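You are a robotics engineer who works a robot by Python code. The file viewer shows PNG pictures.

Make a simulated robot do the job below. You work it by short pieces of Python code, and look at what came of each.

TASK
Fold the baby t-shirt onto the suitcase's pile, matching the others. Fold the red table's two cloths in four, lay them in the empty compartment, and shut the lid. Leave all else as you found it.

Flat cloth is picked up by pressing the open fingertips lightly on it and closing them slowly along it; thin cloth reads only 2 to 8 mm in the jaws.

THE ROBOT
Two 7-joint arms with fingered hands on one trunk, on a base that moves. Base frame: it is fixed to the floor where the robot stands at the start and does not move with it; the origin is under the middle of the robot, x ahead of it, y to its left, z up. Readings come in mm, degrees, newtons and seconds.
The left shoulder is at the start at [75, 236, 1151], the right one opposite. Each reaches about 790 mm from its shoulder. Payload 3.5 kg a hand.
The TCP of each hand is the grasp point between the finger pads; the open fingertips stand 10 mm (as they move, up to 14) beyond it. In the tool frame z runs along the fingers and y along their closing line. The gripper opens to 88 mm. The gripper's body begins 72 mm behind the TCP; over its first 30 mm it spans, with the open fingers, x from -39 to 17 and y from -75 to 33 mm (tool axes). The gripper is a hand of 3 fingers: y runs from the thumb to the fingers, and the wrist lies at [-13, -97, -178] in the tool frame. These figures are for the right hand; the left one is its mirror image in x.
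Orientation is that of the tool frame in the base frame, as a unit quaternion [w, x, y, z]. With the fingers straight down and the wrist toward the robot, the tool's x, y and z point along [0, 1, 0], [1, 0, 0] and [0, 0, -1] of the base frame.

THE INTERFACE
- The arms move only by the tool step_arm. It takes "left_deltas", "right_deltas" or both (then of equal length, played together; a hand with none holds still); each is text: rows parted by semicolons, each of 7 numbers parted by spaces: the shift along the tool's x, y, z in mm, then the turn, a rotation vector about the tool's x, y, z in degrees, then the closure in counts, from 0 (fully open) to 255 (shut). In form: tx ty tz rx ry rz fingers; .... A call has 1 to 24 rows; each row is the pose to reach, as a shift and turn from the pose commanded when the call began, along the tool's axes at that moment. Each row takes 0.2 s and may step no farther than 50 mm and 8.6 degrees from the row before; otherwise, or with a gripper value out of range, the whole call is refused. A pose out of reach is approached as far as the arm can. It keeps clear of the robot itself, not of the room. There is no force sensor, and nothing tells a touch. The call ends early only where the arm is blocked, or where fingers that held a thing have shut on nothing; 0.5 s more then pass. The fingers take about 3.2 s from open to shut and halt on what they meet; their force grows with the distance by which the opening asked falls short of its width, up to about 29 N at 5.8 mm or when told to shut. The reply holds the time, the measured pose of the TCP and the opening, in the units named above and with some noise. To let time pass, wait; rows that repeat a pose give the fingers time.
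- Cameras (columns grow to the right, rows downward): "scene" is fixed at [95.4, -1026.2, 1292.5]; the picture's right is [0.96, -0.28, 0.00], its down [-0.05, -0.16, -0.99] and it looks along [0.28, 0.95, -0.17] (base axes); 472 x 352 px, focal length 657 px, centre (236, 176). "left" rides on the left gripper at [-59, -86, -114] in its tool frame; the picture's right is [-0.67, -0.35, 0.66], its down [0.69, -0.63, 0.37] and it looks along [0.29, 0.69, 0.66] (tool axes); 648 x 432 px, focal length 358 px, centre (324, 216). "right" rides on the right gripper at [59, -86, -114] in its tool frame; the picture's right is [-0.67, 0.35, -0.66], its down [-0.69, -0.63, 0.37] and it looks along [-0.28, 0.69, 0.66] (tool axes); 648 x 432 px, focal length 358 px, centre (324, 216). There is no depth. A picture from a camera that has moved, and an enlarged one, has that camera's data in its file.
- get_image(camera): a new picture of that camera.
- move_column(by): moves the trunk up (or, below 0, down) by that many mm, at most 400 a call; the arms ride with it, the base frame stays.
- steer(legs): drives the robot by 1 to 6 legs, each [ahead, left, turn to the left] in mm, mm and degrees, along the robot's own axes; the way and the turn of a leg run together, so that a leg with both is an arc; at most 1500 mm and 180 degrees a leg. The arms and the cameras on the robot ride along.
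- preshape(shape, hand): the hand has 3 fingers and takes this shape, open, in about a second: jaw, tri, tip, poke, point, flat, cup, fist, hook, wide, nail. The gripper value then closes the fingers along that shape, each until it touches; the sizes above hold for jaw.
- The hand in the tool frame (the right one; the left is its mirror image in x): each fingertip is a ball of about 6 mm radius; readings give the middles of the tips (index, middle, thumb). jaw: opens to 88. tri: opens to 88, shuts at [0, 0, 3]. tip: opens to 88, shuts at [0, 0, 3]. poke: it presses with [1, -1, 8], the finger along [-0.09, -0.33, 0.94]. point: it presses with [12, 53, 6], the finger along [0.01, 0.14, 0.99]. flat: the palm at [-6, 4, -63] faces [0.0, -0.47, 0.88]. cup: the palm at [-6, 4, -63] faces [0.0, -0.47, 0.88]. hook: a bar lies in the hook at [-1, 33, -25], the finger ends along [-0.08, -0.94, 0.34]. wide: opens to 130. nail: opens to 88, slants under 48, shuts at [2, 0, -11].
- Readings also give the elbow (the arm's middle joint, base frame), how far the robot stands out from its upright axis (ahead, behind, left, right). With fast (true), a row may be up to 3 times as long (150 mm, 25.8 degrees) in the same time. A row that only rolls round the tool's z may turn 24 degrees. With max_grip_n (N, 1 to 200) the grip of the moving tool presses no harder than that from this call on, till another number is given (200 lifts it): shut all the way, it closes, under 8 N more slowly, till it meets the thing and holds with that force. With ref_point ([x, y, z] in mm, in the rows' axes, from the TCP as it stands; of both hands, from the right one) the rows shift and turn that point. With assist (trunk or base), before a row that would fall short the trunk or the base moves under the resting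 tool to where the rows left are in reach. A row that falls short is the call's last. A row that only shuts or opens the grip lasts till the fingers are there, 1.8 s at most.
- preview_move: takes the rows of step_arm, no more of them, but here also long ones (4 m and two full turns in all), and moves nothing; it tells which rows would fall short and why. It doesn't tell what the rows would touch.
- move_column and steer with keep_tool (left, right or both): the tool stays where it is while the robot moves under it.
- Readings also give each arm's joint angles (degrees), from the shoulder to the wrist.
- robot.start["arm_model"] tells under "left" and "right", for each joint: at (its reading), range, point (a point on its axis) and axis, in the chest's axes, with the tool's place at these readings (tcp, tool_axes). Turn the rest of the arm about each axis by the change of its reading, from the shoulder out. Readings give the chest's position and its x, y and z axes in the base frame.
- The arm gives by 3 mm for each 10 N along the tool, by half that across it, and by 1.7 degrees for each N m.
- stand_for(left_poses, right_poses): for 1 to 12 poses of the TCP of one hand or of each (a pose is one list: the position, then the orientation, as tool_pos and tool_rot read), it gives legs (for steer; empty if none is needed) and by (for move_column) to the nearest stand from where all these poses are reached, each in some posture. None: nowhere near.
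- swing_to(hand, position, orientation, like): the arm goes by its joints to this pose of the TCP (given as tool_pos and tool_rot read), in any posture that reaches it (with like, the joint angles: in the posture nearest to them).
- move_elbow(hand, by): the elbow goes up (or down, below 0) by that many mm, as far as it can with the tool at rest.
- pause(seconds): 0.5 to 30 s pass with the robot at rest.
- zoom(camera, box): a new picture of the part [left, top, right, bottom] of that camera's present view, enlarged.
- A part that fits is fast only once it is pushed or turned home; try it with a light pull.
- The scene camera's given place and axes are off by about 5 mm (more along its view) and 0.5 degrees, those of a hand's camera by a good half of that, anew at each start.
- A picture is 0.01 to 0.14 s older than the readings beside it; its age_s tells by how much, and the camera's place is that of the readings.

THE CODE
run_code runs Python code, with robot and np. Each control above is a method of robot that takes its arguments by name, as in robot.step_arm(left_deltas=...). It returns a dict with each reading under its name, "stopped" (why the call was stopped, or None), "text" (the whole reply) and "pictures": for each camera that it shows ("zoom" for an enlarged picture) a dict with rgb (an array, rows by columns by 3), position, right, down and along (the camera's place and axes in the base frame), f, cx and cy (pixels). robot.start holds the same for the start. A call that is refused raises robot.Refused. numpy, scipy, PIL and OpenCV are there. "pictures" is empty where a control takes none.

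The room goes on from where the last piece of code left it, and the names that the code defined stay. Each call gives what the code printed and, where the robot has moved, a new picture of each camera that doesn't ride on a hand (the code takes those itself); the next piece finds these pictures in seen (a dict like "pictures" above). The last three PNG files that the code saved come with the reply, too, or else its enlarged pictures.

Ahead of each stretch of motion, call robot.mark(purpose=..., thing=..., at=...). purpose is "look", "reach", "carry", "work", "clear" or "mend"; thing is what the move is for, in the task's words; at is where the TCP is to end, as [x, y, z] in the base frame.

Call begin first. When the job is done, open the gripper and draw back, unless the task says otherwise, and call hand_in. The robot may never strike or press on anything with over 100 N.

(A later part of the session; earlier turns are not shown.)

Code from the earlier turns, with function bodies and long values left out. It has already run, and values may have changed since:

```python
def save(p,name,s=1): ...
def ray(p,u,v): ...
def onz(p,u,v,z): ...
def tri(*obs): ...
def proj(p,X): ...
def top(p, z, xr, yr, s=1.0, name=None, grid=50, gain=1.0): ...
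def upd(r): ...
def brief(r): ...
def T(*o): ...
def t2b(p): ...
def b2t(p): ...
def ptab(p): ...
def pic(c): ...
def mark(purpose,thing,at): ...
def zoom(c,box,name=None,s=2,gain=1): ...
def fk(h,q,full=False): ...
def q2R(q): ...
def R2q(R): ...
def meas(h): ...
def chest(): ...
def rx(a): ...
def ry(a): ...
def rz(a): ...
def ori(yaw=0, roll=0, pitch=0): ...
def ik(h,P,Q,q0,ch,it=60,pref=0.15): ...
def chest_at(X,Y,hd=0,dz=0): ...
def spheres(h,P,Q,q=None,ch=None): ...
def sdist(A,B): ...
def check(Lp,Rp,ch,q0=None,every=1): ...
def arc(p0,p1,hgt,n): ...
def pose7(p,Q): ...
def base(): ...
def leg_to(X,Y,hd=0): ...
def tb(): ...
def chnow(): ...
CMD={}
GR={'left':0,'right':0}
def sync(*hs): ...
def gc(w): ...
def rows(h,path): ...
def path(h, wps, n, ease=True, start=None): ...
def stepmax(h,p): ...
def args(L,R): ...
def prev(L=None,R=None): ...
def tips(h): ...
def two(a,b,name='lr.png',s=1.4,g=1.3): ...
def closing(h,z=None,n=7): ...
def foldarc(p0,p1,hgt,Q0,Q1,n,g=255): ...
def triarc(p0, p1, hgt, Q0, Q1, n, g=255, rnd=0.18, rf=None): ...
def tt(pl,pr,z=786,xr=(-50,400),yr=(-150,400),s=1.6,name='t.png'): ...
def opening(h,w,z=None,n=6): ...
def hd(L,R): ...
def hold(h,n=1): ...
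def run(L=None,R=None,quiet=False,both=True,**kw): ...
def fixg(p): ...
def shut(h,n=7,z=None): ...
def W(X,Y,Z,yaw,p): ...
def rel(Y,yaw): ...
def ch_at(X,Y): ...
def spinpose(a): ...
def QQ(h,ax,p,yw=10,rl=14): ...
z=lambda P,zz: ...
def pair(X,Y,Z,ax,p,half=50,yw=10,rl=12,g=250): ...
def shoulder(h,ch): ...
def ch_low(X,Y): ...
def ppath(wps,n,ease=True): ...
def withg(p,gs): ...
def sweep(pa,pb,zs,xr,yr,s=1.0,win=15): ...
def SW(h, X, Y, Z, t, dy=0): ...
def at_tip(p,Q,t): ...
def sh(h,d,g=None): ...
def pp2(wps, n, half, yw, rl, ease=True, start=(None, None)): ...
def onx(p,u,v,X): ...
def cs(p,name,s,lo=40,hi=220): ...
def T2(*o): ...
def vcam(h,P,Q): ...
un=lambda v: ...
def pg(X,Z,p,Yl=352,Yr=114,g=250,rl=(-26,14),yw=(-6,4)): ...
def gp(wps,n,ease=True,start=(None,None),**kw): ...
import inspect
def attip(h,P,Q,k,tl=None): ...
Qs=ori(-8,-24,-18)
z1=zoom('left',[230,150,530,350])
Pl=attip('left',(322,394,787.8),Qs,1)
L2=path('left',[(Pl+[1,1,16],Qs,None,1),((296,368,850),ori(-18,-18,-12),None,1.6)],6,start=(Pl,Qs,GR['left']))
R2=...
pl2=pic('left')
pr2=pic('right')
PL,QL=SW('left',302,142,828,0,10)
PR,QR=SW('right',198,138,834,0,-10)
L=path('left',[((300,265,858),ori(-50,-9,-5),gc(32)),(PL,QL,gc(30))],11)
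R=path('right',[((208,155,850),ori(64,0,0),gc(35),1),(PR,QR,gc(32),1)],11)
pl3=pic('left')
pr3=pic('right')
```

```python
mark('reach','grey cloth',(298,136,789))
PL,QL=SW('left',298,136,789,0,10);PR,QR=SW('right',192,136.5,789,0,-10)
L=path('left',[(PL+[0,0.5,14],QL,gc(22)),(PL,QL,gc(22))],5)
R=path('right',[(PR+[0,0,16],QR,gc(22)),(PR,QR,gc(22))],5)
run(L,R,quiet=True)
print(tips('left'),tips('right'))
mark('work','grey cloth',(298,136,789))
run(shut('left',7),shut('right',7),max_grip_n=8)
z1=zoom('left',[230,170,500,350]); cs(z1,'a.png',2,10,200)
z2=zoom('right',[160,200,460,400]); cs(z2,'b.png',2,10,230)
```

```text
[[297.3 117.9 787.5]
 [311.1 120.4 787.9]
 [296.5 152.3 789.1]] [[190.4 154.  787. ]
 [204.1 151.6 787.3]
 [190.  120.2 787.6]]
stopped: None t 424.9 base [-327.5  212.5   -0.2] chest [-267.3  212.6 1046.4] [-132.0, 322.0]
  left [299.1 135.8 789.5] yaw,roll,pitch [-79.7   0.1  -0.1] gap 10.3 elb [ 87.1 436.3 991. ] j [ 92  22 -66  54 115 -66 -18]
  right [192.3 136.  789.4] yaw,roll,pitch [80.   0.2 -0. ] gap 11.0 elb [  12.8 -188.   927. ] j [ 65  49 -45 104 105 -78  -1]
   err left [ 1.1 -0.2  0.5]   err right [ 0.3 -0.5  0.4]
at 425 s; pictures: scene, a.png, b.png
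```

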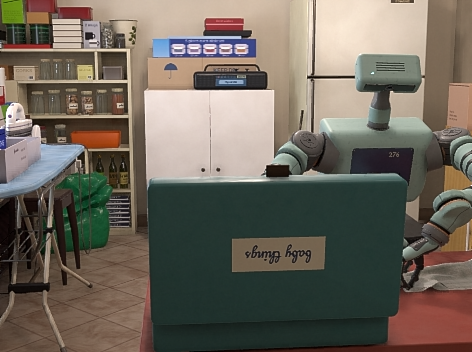

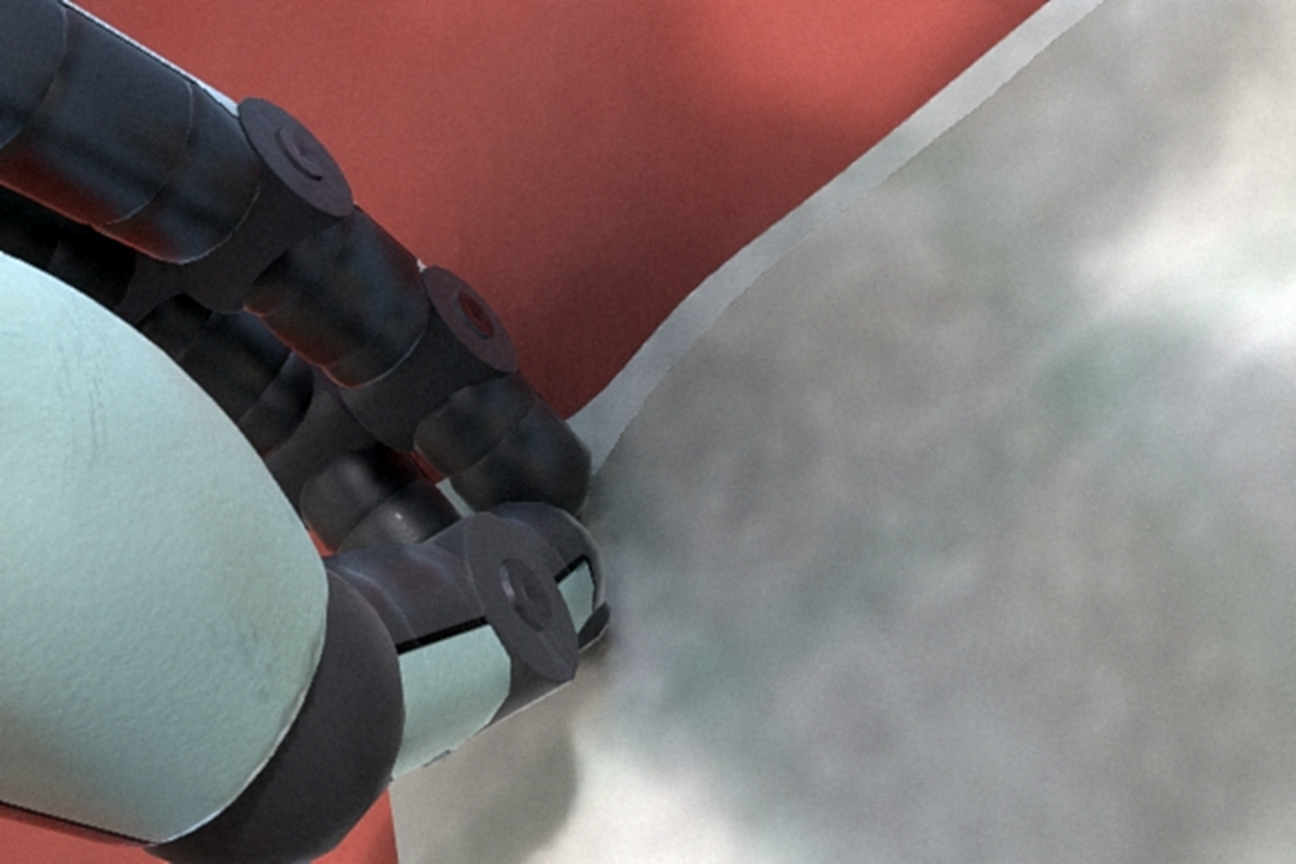

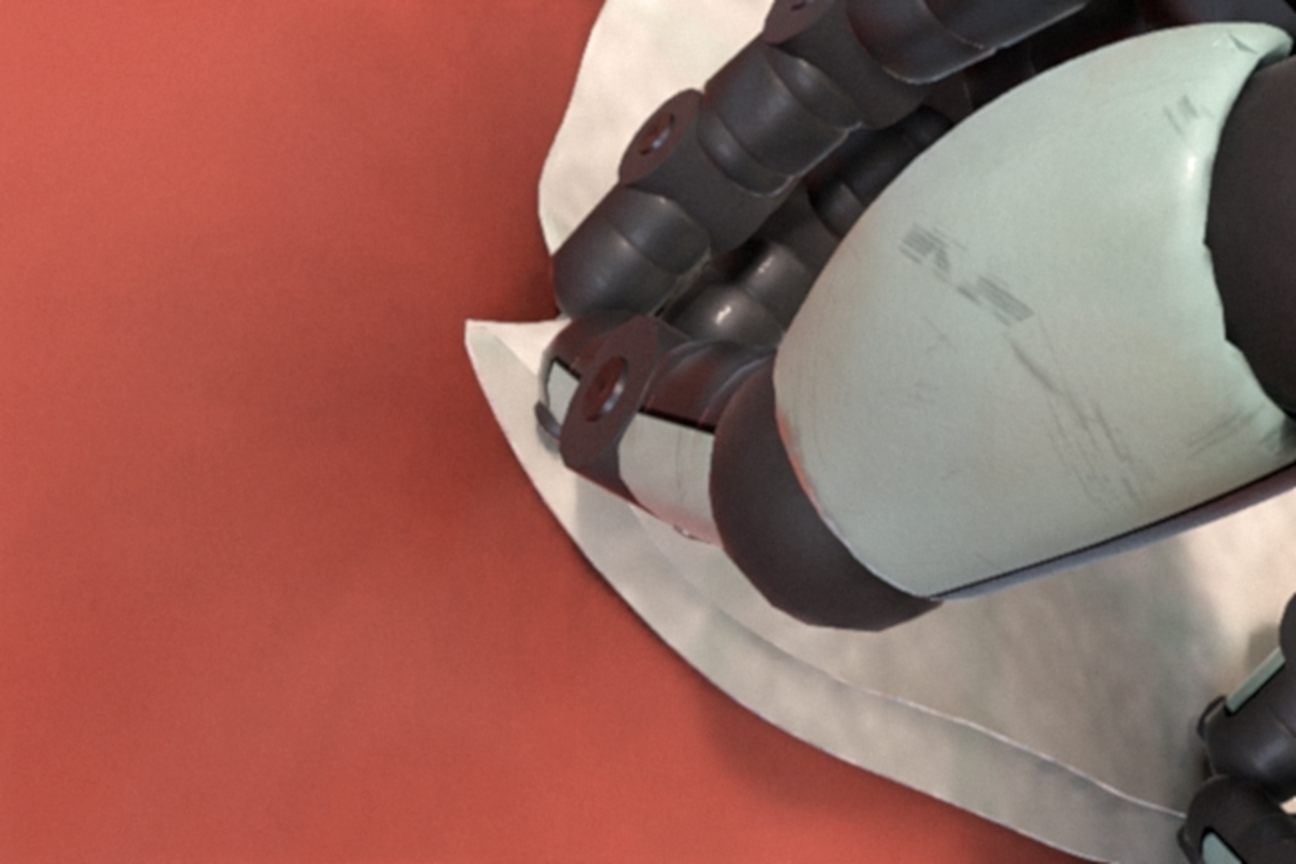

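```python
def sw2(wps,n,xl,xr,ease=True,start=(None,None)):
    # wps: (Y,Z,tilt,closure,weight[,dx])
    f=lambda h,x,dy,w:(*SW(h,x+(w[5] if len(w)>5 else 0),w[0],w[1],w[2],dy),w[3],w[4])
    return path('left',[f('left',xl,10,w) for w in wps],n,ease,start[0]),path('right',[f('right',xr,-10,w) for w in wps],n,ease,start[1])
mark('work','grey cloth',(298,172,845))
L,R=sw2([(143,812,0,250,1),(172,845,0,250,1.3)],7,298,192)
run(L,R)
pl3=pic('left');pr3=pic('right')
cs(pl3,'a.png',2,10,200);cs(pr3,'b.png',2,20,240)
z2=zoom('scene',[372,220,472,300]); cs(z2,'c.png',2,0,255)
```

```text
STOPPED stopped in row 6 (left hand): the held thing left the tool; the commanded pose is now the measured one
stopped: stopped in row 6 (left hand): the held thing left the tool; the commanded pose is now the measured one t 426.3 base [-327.5  212.5   -0.2] chest [-267.   213.2 1046.4] [-132.0, 323.0]
  left [299.2 156.6 830.9] yaw,roll,pitch [-79.7   0.1  -0.1] gap 3.4 elb [  90.4  461.4 1011. ] j [ 94  27 -65  61 118 -70 -14]
  right [192.4 155.6 830. ] yaw,roll,pitch [79.9  0.1 -0.1] gap 4.2 elb [  31.1 -177.3  951. ] j [ 71  49 -46 104 108 -81   5]
   err left [0. 0. 0.]   err right [0. 0. 0.]
at 426 s; pictures: scene, a.png, b.png, c.png
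```

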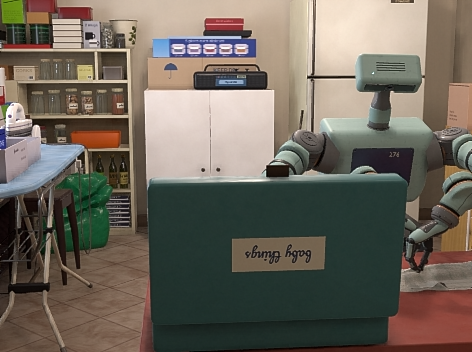

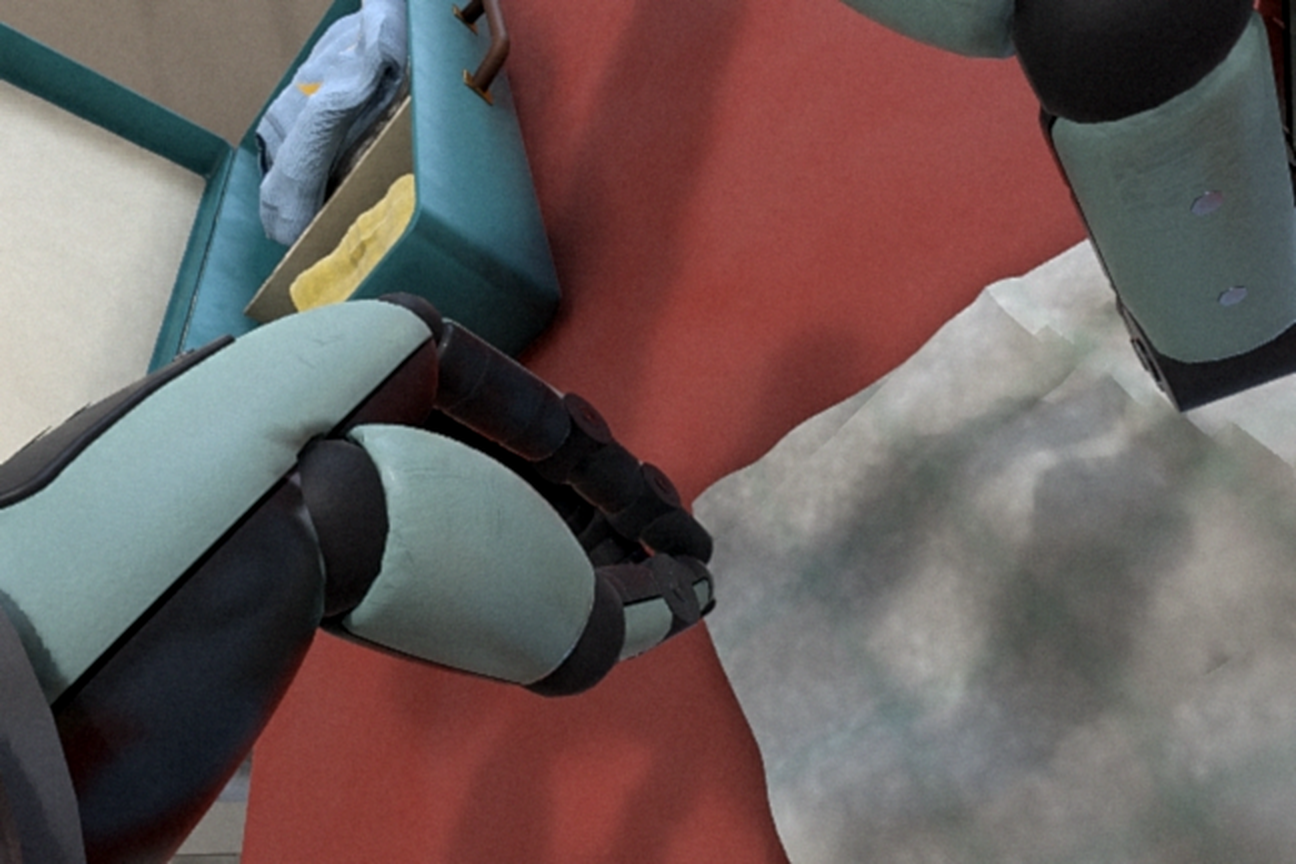

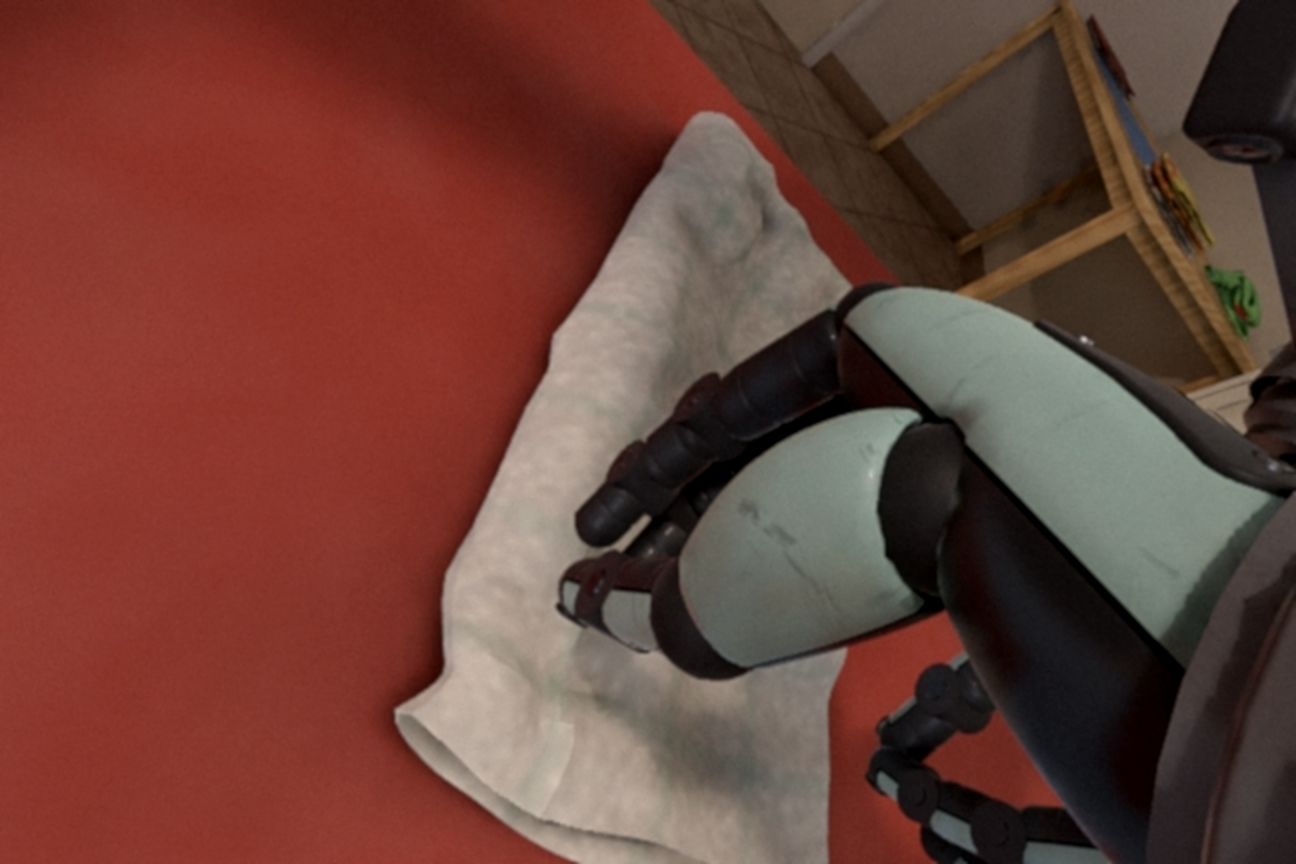

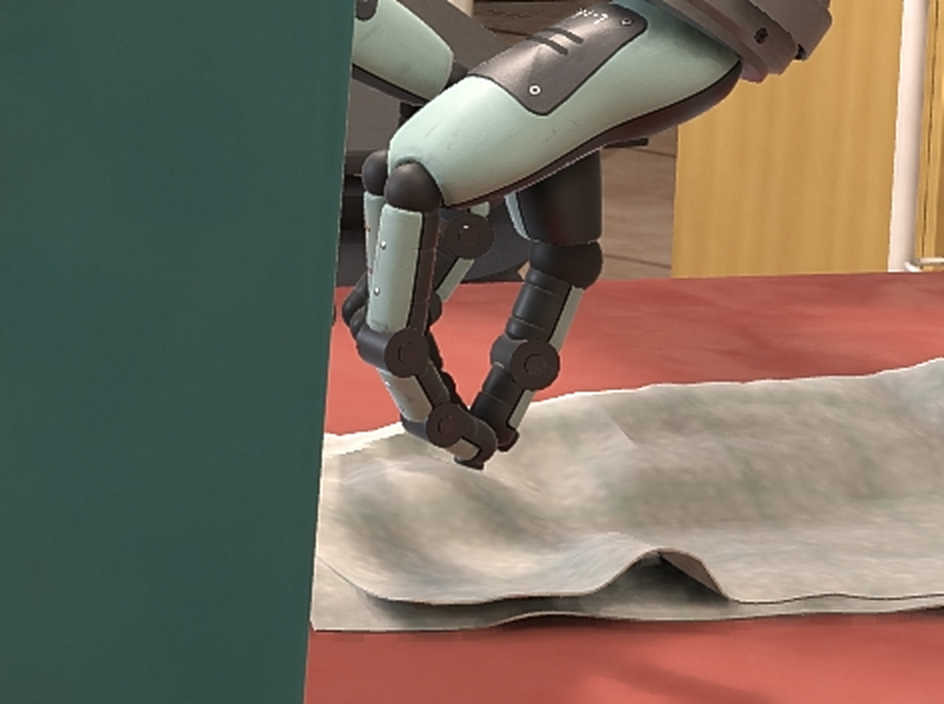

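```python
sync()
print(GR,CMD['left'][0],CMD['right'][0])
tt(pl3,pr3,786,(130,380),(70,440),2.2)
z1=zoom('left',[320,90,648,432]); cs(z1,'a.png',2,20,200)
z2=zoom('right',[170,240,460,432]); cs(z2,'b.png',2,20,240)
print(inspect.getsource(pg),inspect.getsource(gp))
```

```text
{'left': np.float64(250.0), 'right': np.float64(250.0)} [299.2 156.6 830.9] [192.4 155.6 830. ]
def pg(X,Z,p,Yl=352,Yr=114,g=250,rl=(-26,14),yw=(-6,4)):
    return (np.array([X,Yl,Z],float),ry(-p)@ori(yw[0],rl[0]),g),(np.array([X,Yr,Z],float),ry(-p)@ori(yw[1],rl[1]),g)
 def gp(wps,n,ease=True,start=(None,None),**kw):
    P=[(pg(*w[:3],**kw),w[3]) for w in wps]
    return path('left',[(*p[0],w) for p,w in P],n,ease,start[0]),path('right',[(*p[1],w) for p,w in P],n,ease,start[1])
at 426 s; pictures: t.png, a.png, b.png
```

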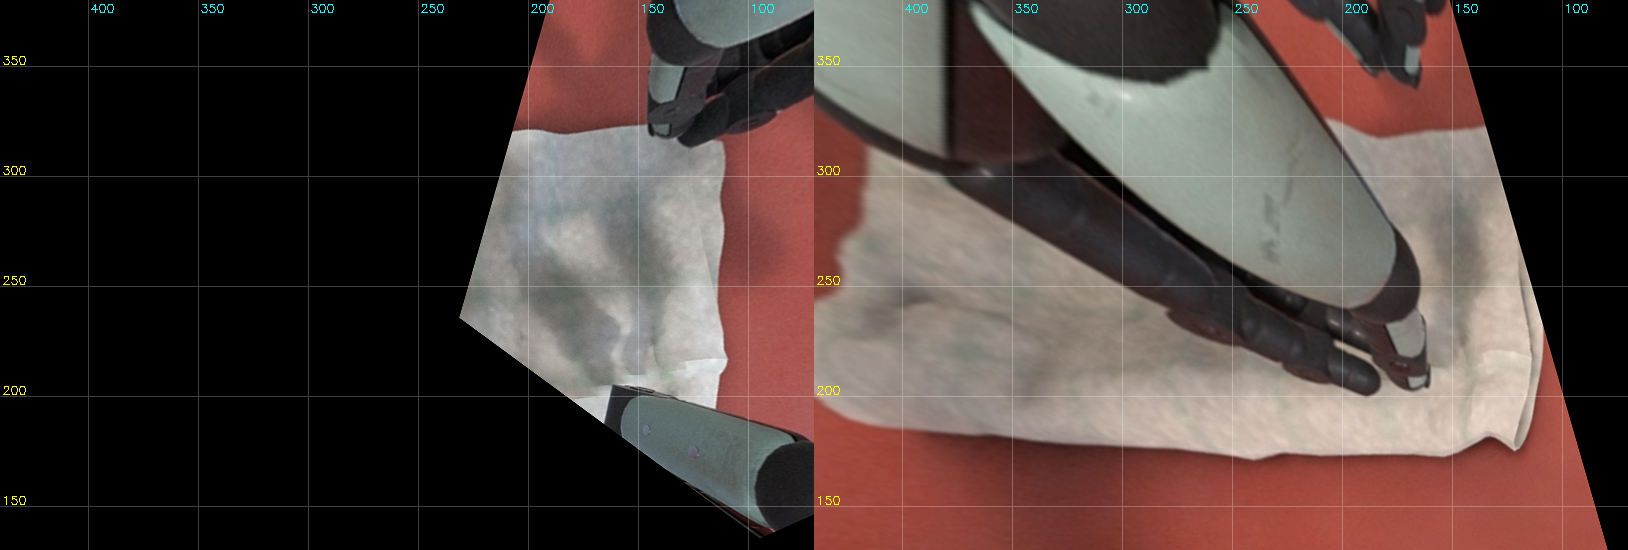

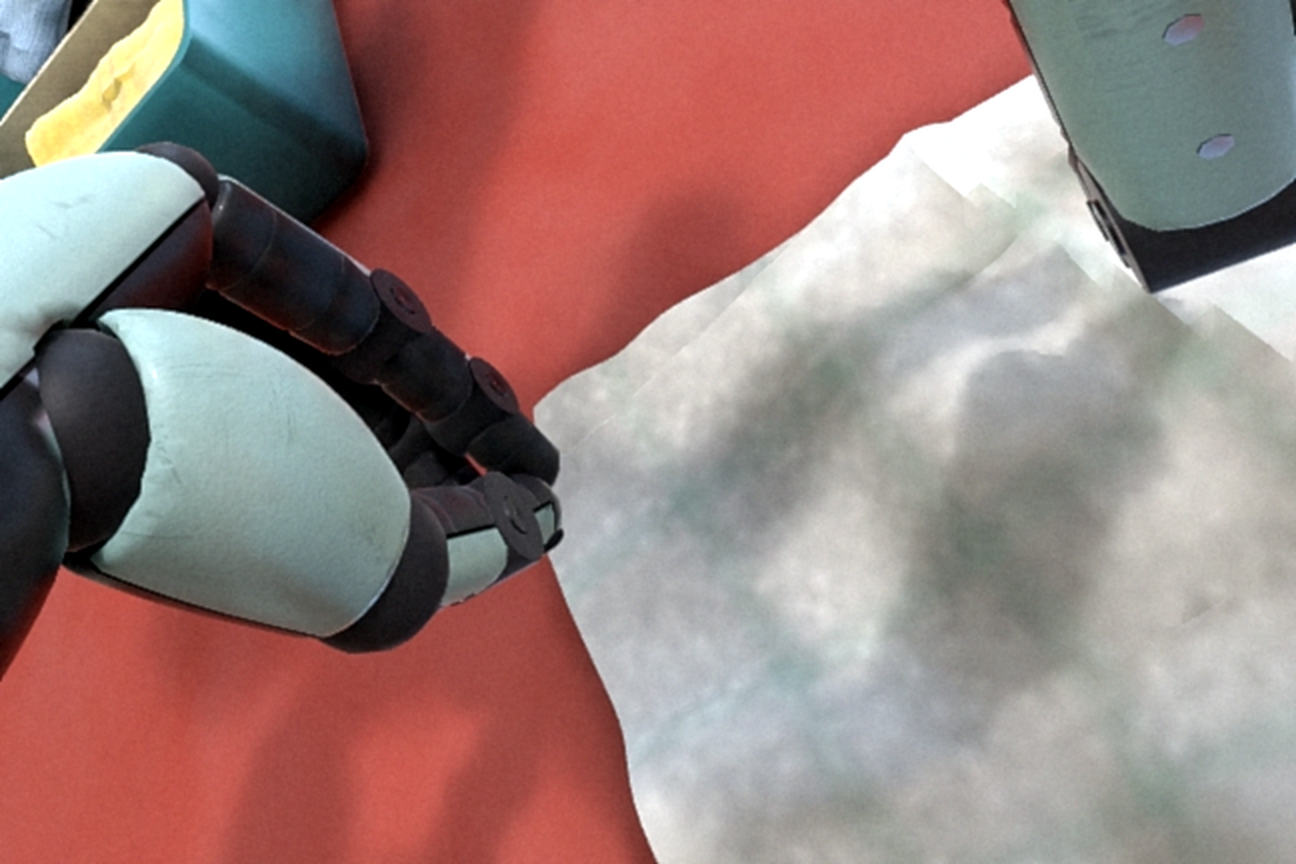

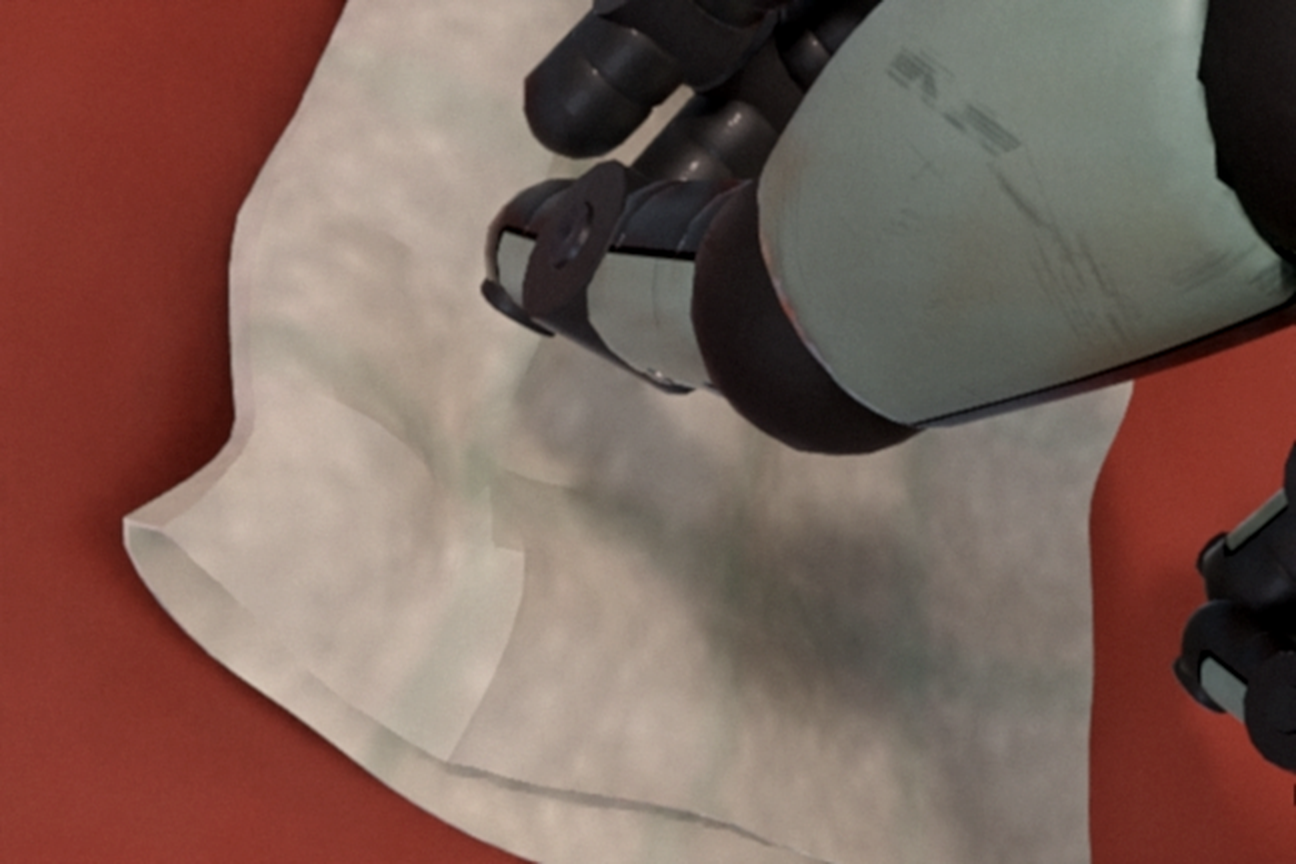

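```python
mark('mend','grey cloth',(297,139,789))
PL,QL=SW('left',297,138,789,0,10);PR,QR=SW('right',196,140,789,0,-10)
L=path('left',[(PL+[0,6,30],QL,gc(30),2),(PL+[0,0,16],QL,gc(35),1.2),(PL,QL,gc(35),1.4)],9)
R=path('right',[(PR+[0,6,30],QR,gc(30),2),(PR+[0,0,18],QR,gc(35),1.2),(PR,QR,gc(35),1.4)],9)
run(L,R)
print(tips('left'),tips('right'))
z1=zoom('left',[230,170,500,350]); cs(z1,'a.png',2,10,200)
z2=zoom('right',[160,200,460,400]); cs(z2,'b.png',2,10,230)
```

```text
stopped: None t 428.6 base [-327.5  212.5   -0.2] chest [-268.2  212.7 1046.7] [-132.0, 323.0]
  left [296.9 137.8 790.7] yaw,roll,pitch [-79.7   0.1  -0.1] gap 35.3 elb [ 86.3 440.3 988. ] j [ 92  22 -65  56 114 -66 -17]
  right [195.8 139.6 790.4] yaw,roll,pitch [79.9  0.1  0.1] gap 33.1 elb [  16.1 -184.3  929. ] j [ 65  48 -45 102 105 -78  -1]
   err left [-0.1 -0.2  1.7]   err right [-0.2 -0.4  1.4]
[[296.7 113.1 787.7]
 [310.2 117.5 787.5]
 [294.2 161.5 788.1]] [[195.2 162.8 787.7]
 [208.3 160.9 787.2]
 [191.6 116.3 788. ]]
at 429 s; pictures: scene, a.png, b.png
```

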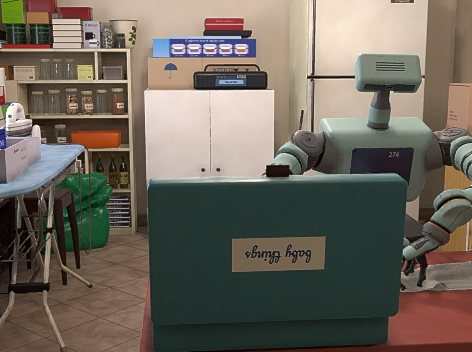

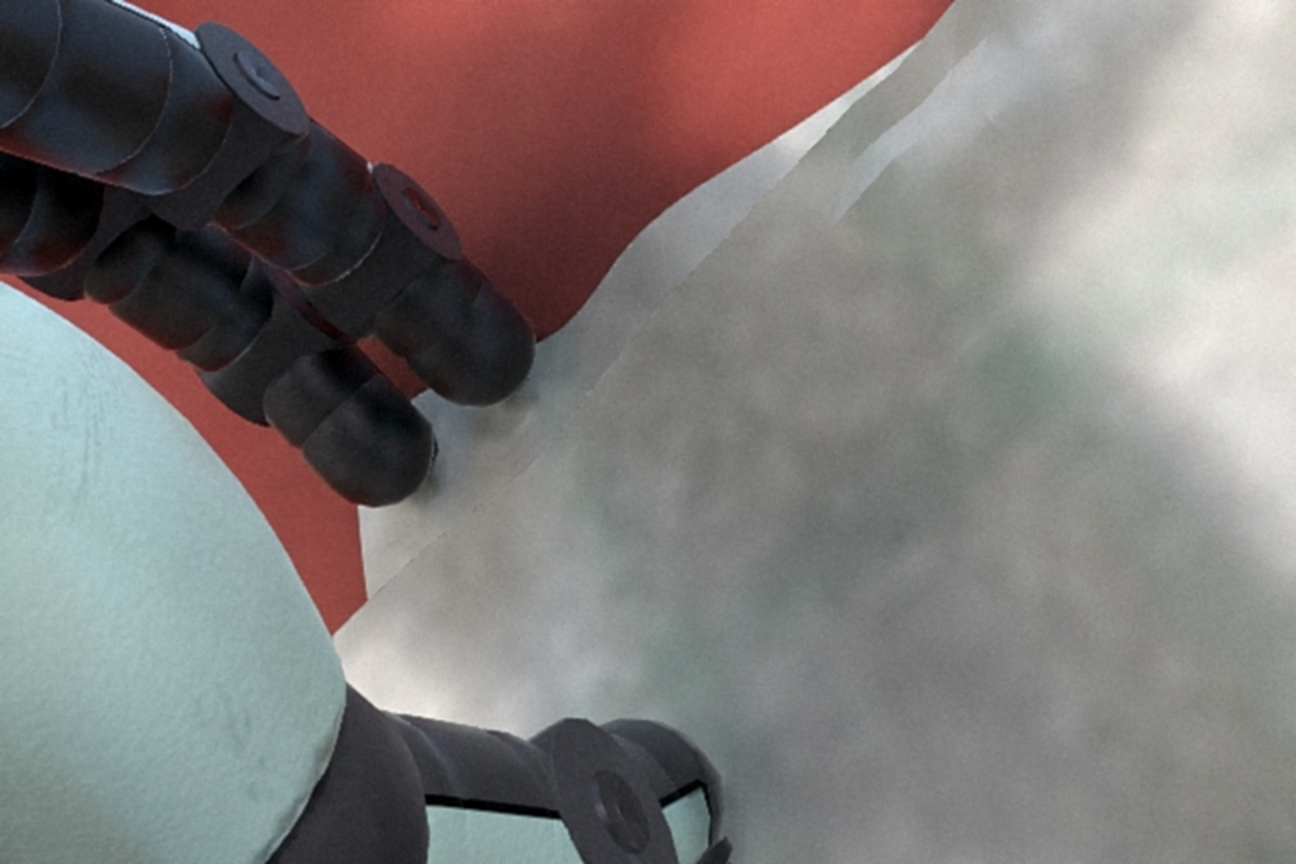

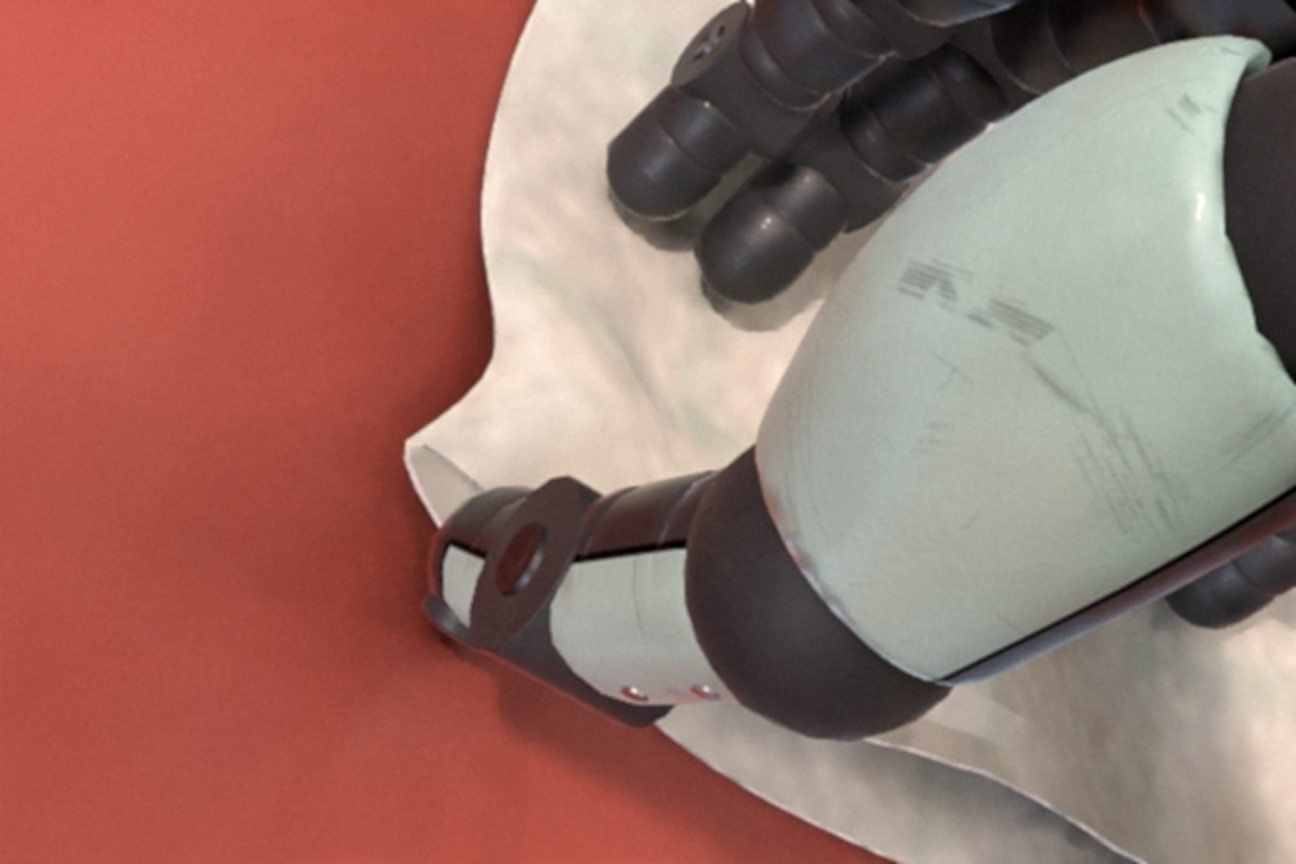

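```python
mark('work','grey cloth',(297,138,789.5))
run(shut('left',9,789.5),shut('right',9,789.5),max_grip_n=8)
print(tips('left'),tips('right'))
z1=zoom('left',[230,170,500,350]); cs(z1,'a.png',2,10,200)
z2=zoom('right',[160,200,460,400]); cs(z2,'b.png',2,10,230)
z3=zoom('scene',[372,235,452,299]); cs(z3,'c.png',2,0,255)
```

```text
stopped: None t 431.1 base [-327.5  212.5   -0.2] chest [-267.2  212.6 1046.4] [-132.0, 323.0]
  left [296.9 137.9 789.6] yaw,roll,pitch [-79.7   0.1  -0.1] gap 10.3 elb [ 87.3 440.5 988. ] j [ 92  22 -65  56 114 -66 -17]
  right [195.9 139.2 790. ] yaw,roll,pitch [80.   0.2 -0. ] gap 11.0 elb [  16.1 -184.3  929. ] j [ 65  48 -45 103 105 -78  -1]
   err left [-0.1 -0.1  0.1]   err right [-0.1 -0.8  0.5]
[[292.4 130.6 788. ]
 [306.6 131.2 787.2]
 [295.6 140.  788.9]] [[192.9 150.1 788.2]
 [206.4 148.5 788. ]
 [195.1 135.2 790.5]]
at 431 s; pictures: scene, a.png, b.png, c.png
```

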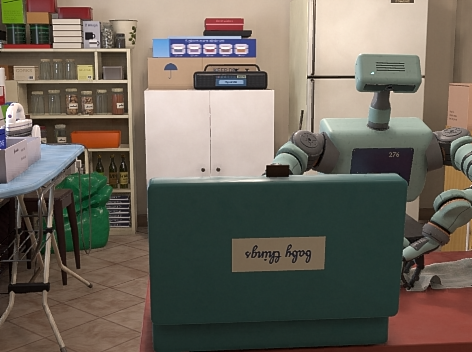

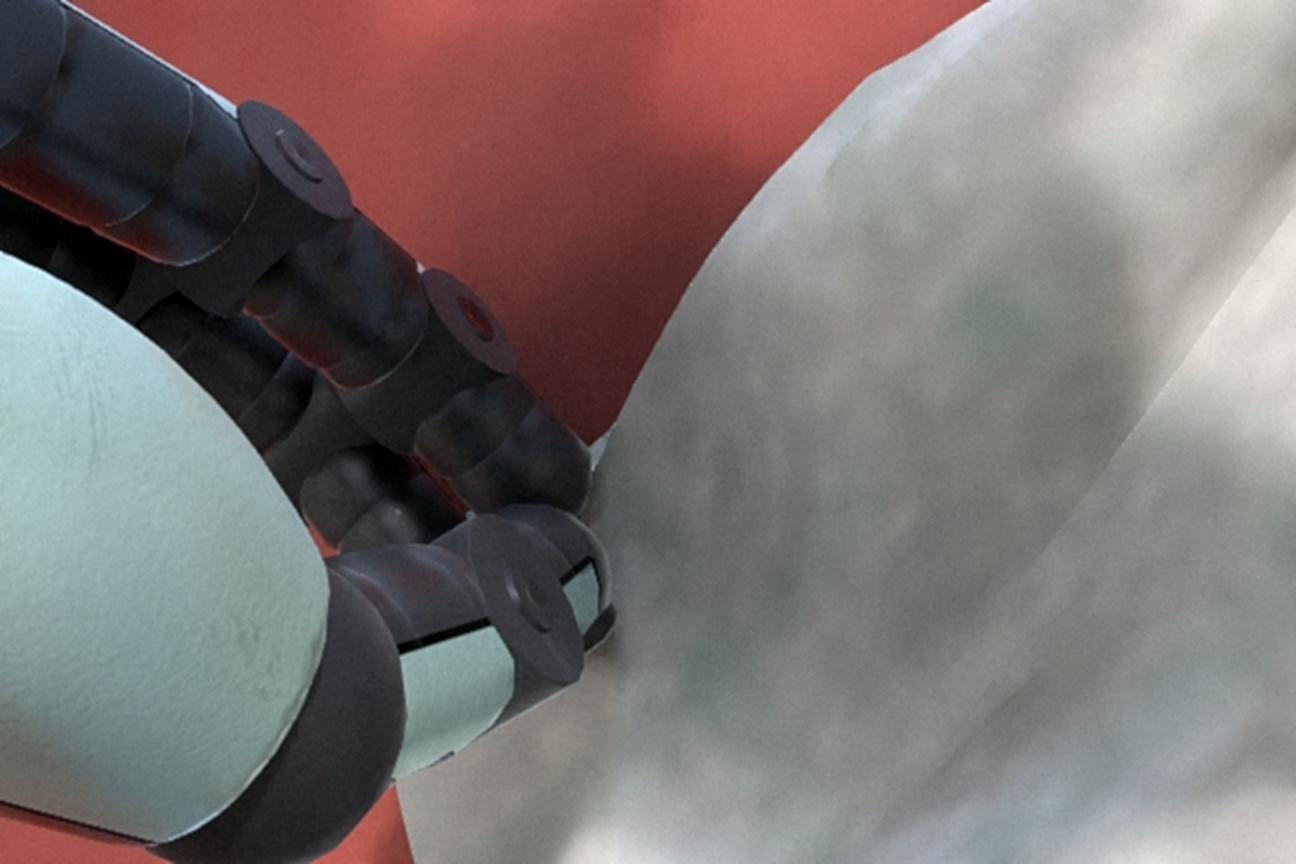

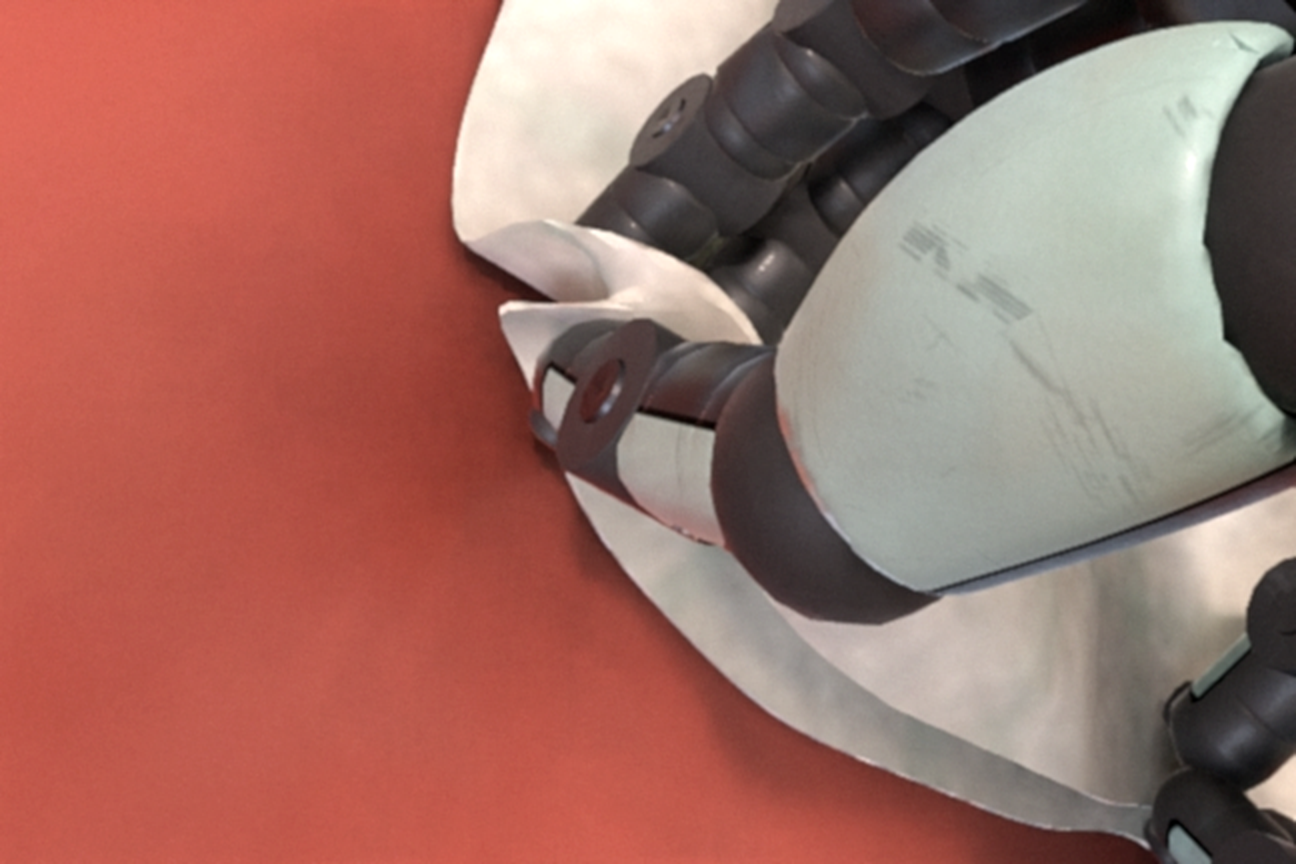

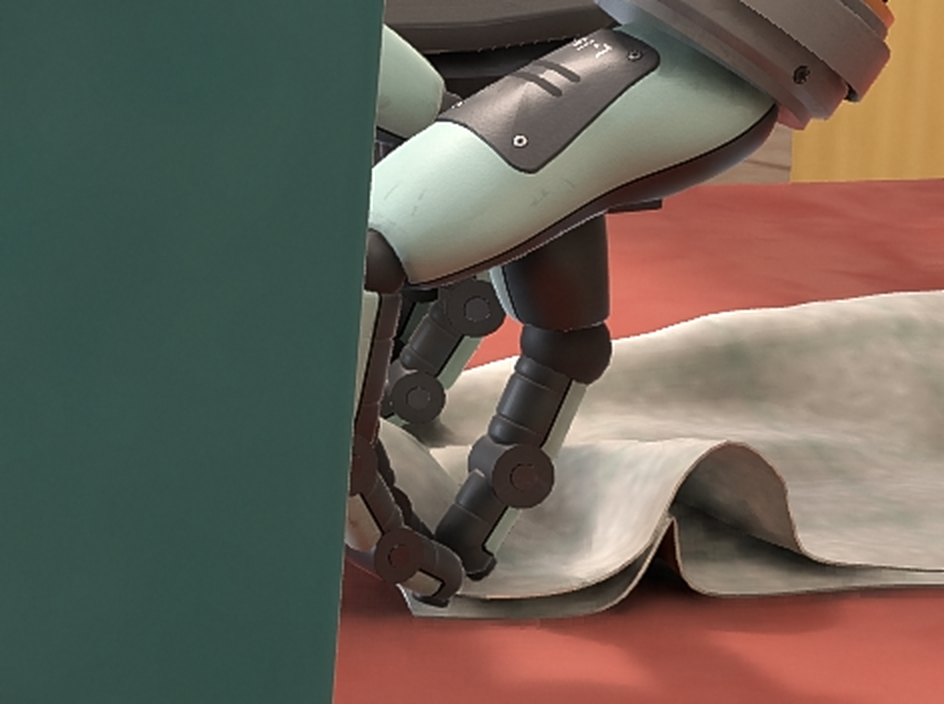

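```python
mark('mend','grey cloth',(296,132,789))
P1,Q1=SW('left',296.5,124,789.3,0,10);P2,Q2=SW('left',296,133,789.3,0,10);P3,Q3=SW('left',296,133,788.5,-1.8,10)
L=path('left',[(P1,Q1,gc(14),1),(P2,Q2,gc(37),1.5),(P3,Q3,gc(37),0.6)],10,ease=False)
run(L,None)
print(tips('left'),tips('right'))
z1=zoom('left',[230,150,530,350]); cs(z1,'a.png',2,10,200)
z2=zoom('right',[220,250,493,432]); cs(z2,'b.png',2,10,230)
z3=zoom('scene',[372,235,452,299]); cs(z3,'c.png',2,0,255)
```

```text
stopped: None t 434.6 base [-327.5  212.5   -0.2] chest [-268.8  213.1 1046.6] [-132.0, 323.0]
  left [295.5 133.  791.9] yaw,roll,pitch [-79.9  -0.2   1.4] gap 35.7 elb [ 86.5 439.3 985. ] j [ 91  22 -64  56 114 -65 -18]
  right [195.7 139.9 789.9] yaw,roll,pitch [80.   0.2 -0. ] gap 9.9 elb [  15.9 -183.3  928. ] j [ 65  48 -45 102 105 -78  -1]
   err left [-0.5 -0.   3.4]   err right [-0.3 -0.1  0.4]
[[294.8 108.5 789.5]
 [308.5 110.7 789.2]
 [291.3 156.5 788.6]] [[192.2 149.7 787.3]
 [206.  148.4 787.8]
 [195.  134.5 789.4]]
at 435 s; pictures: scene, a.png, b.png, c.png
```

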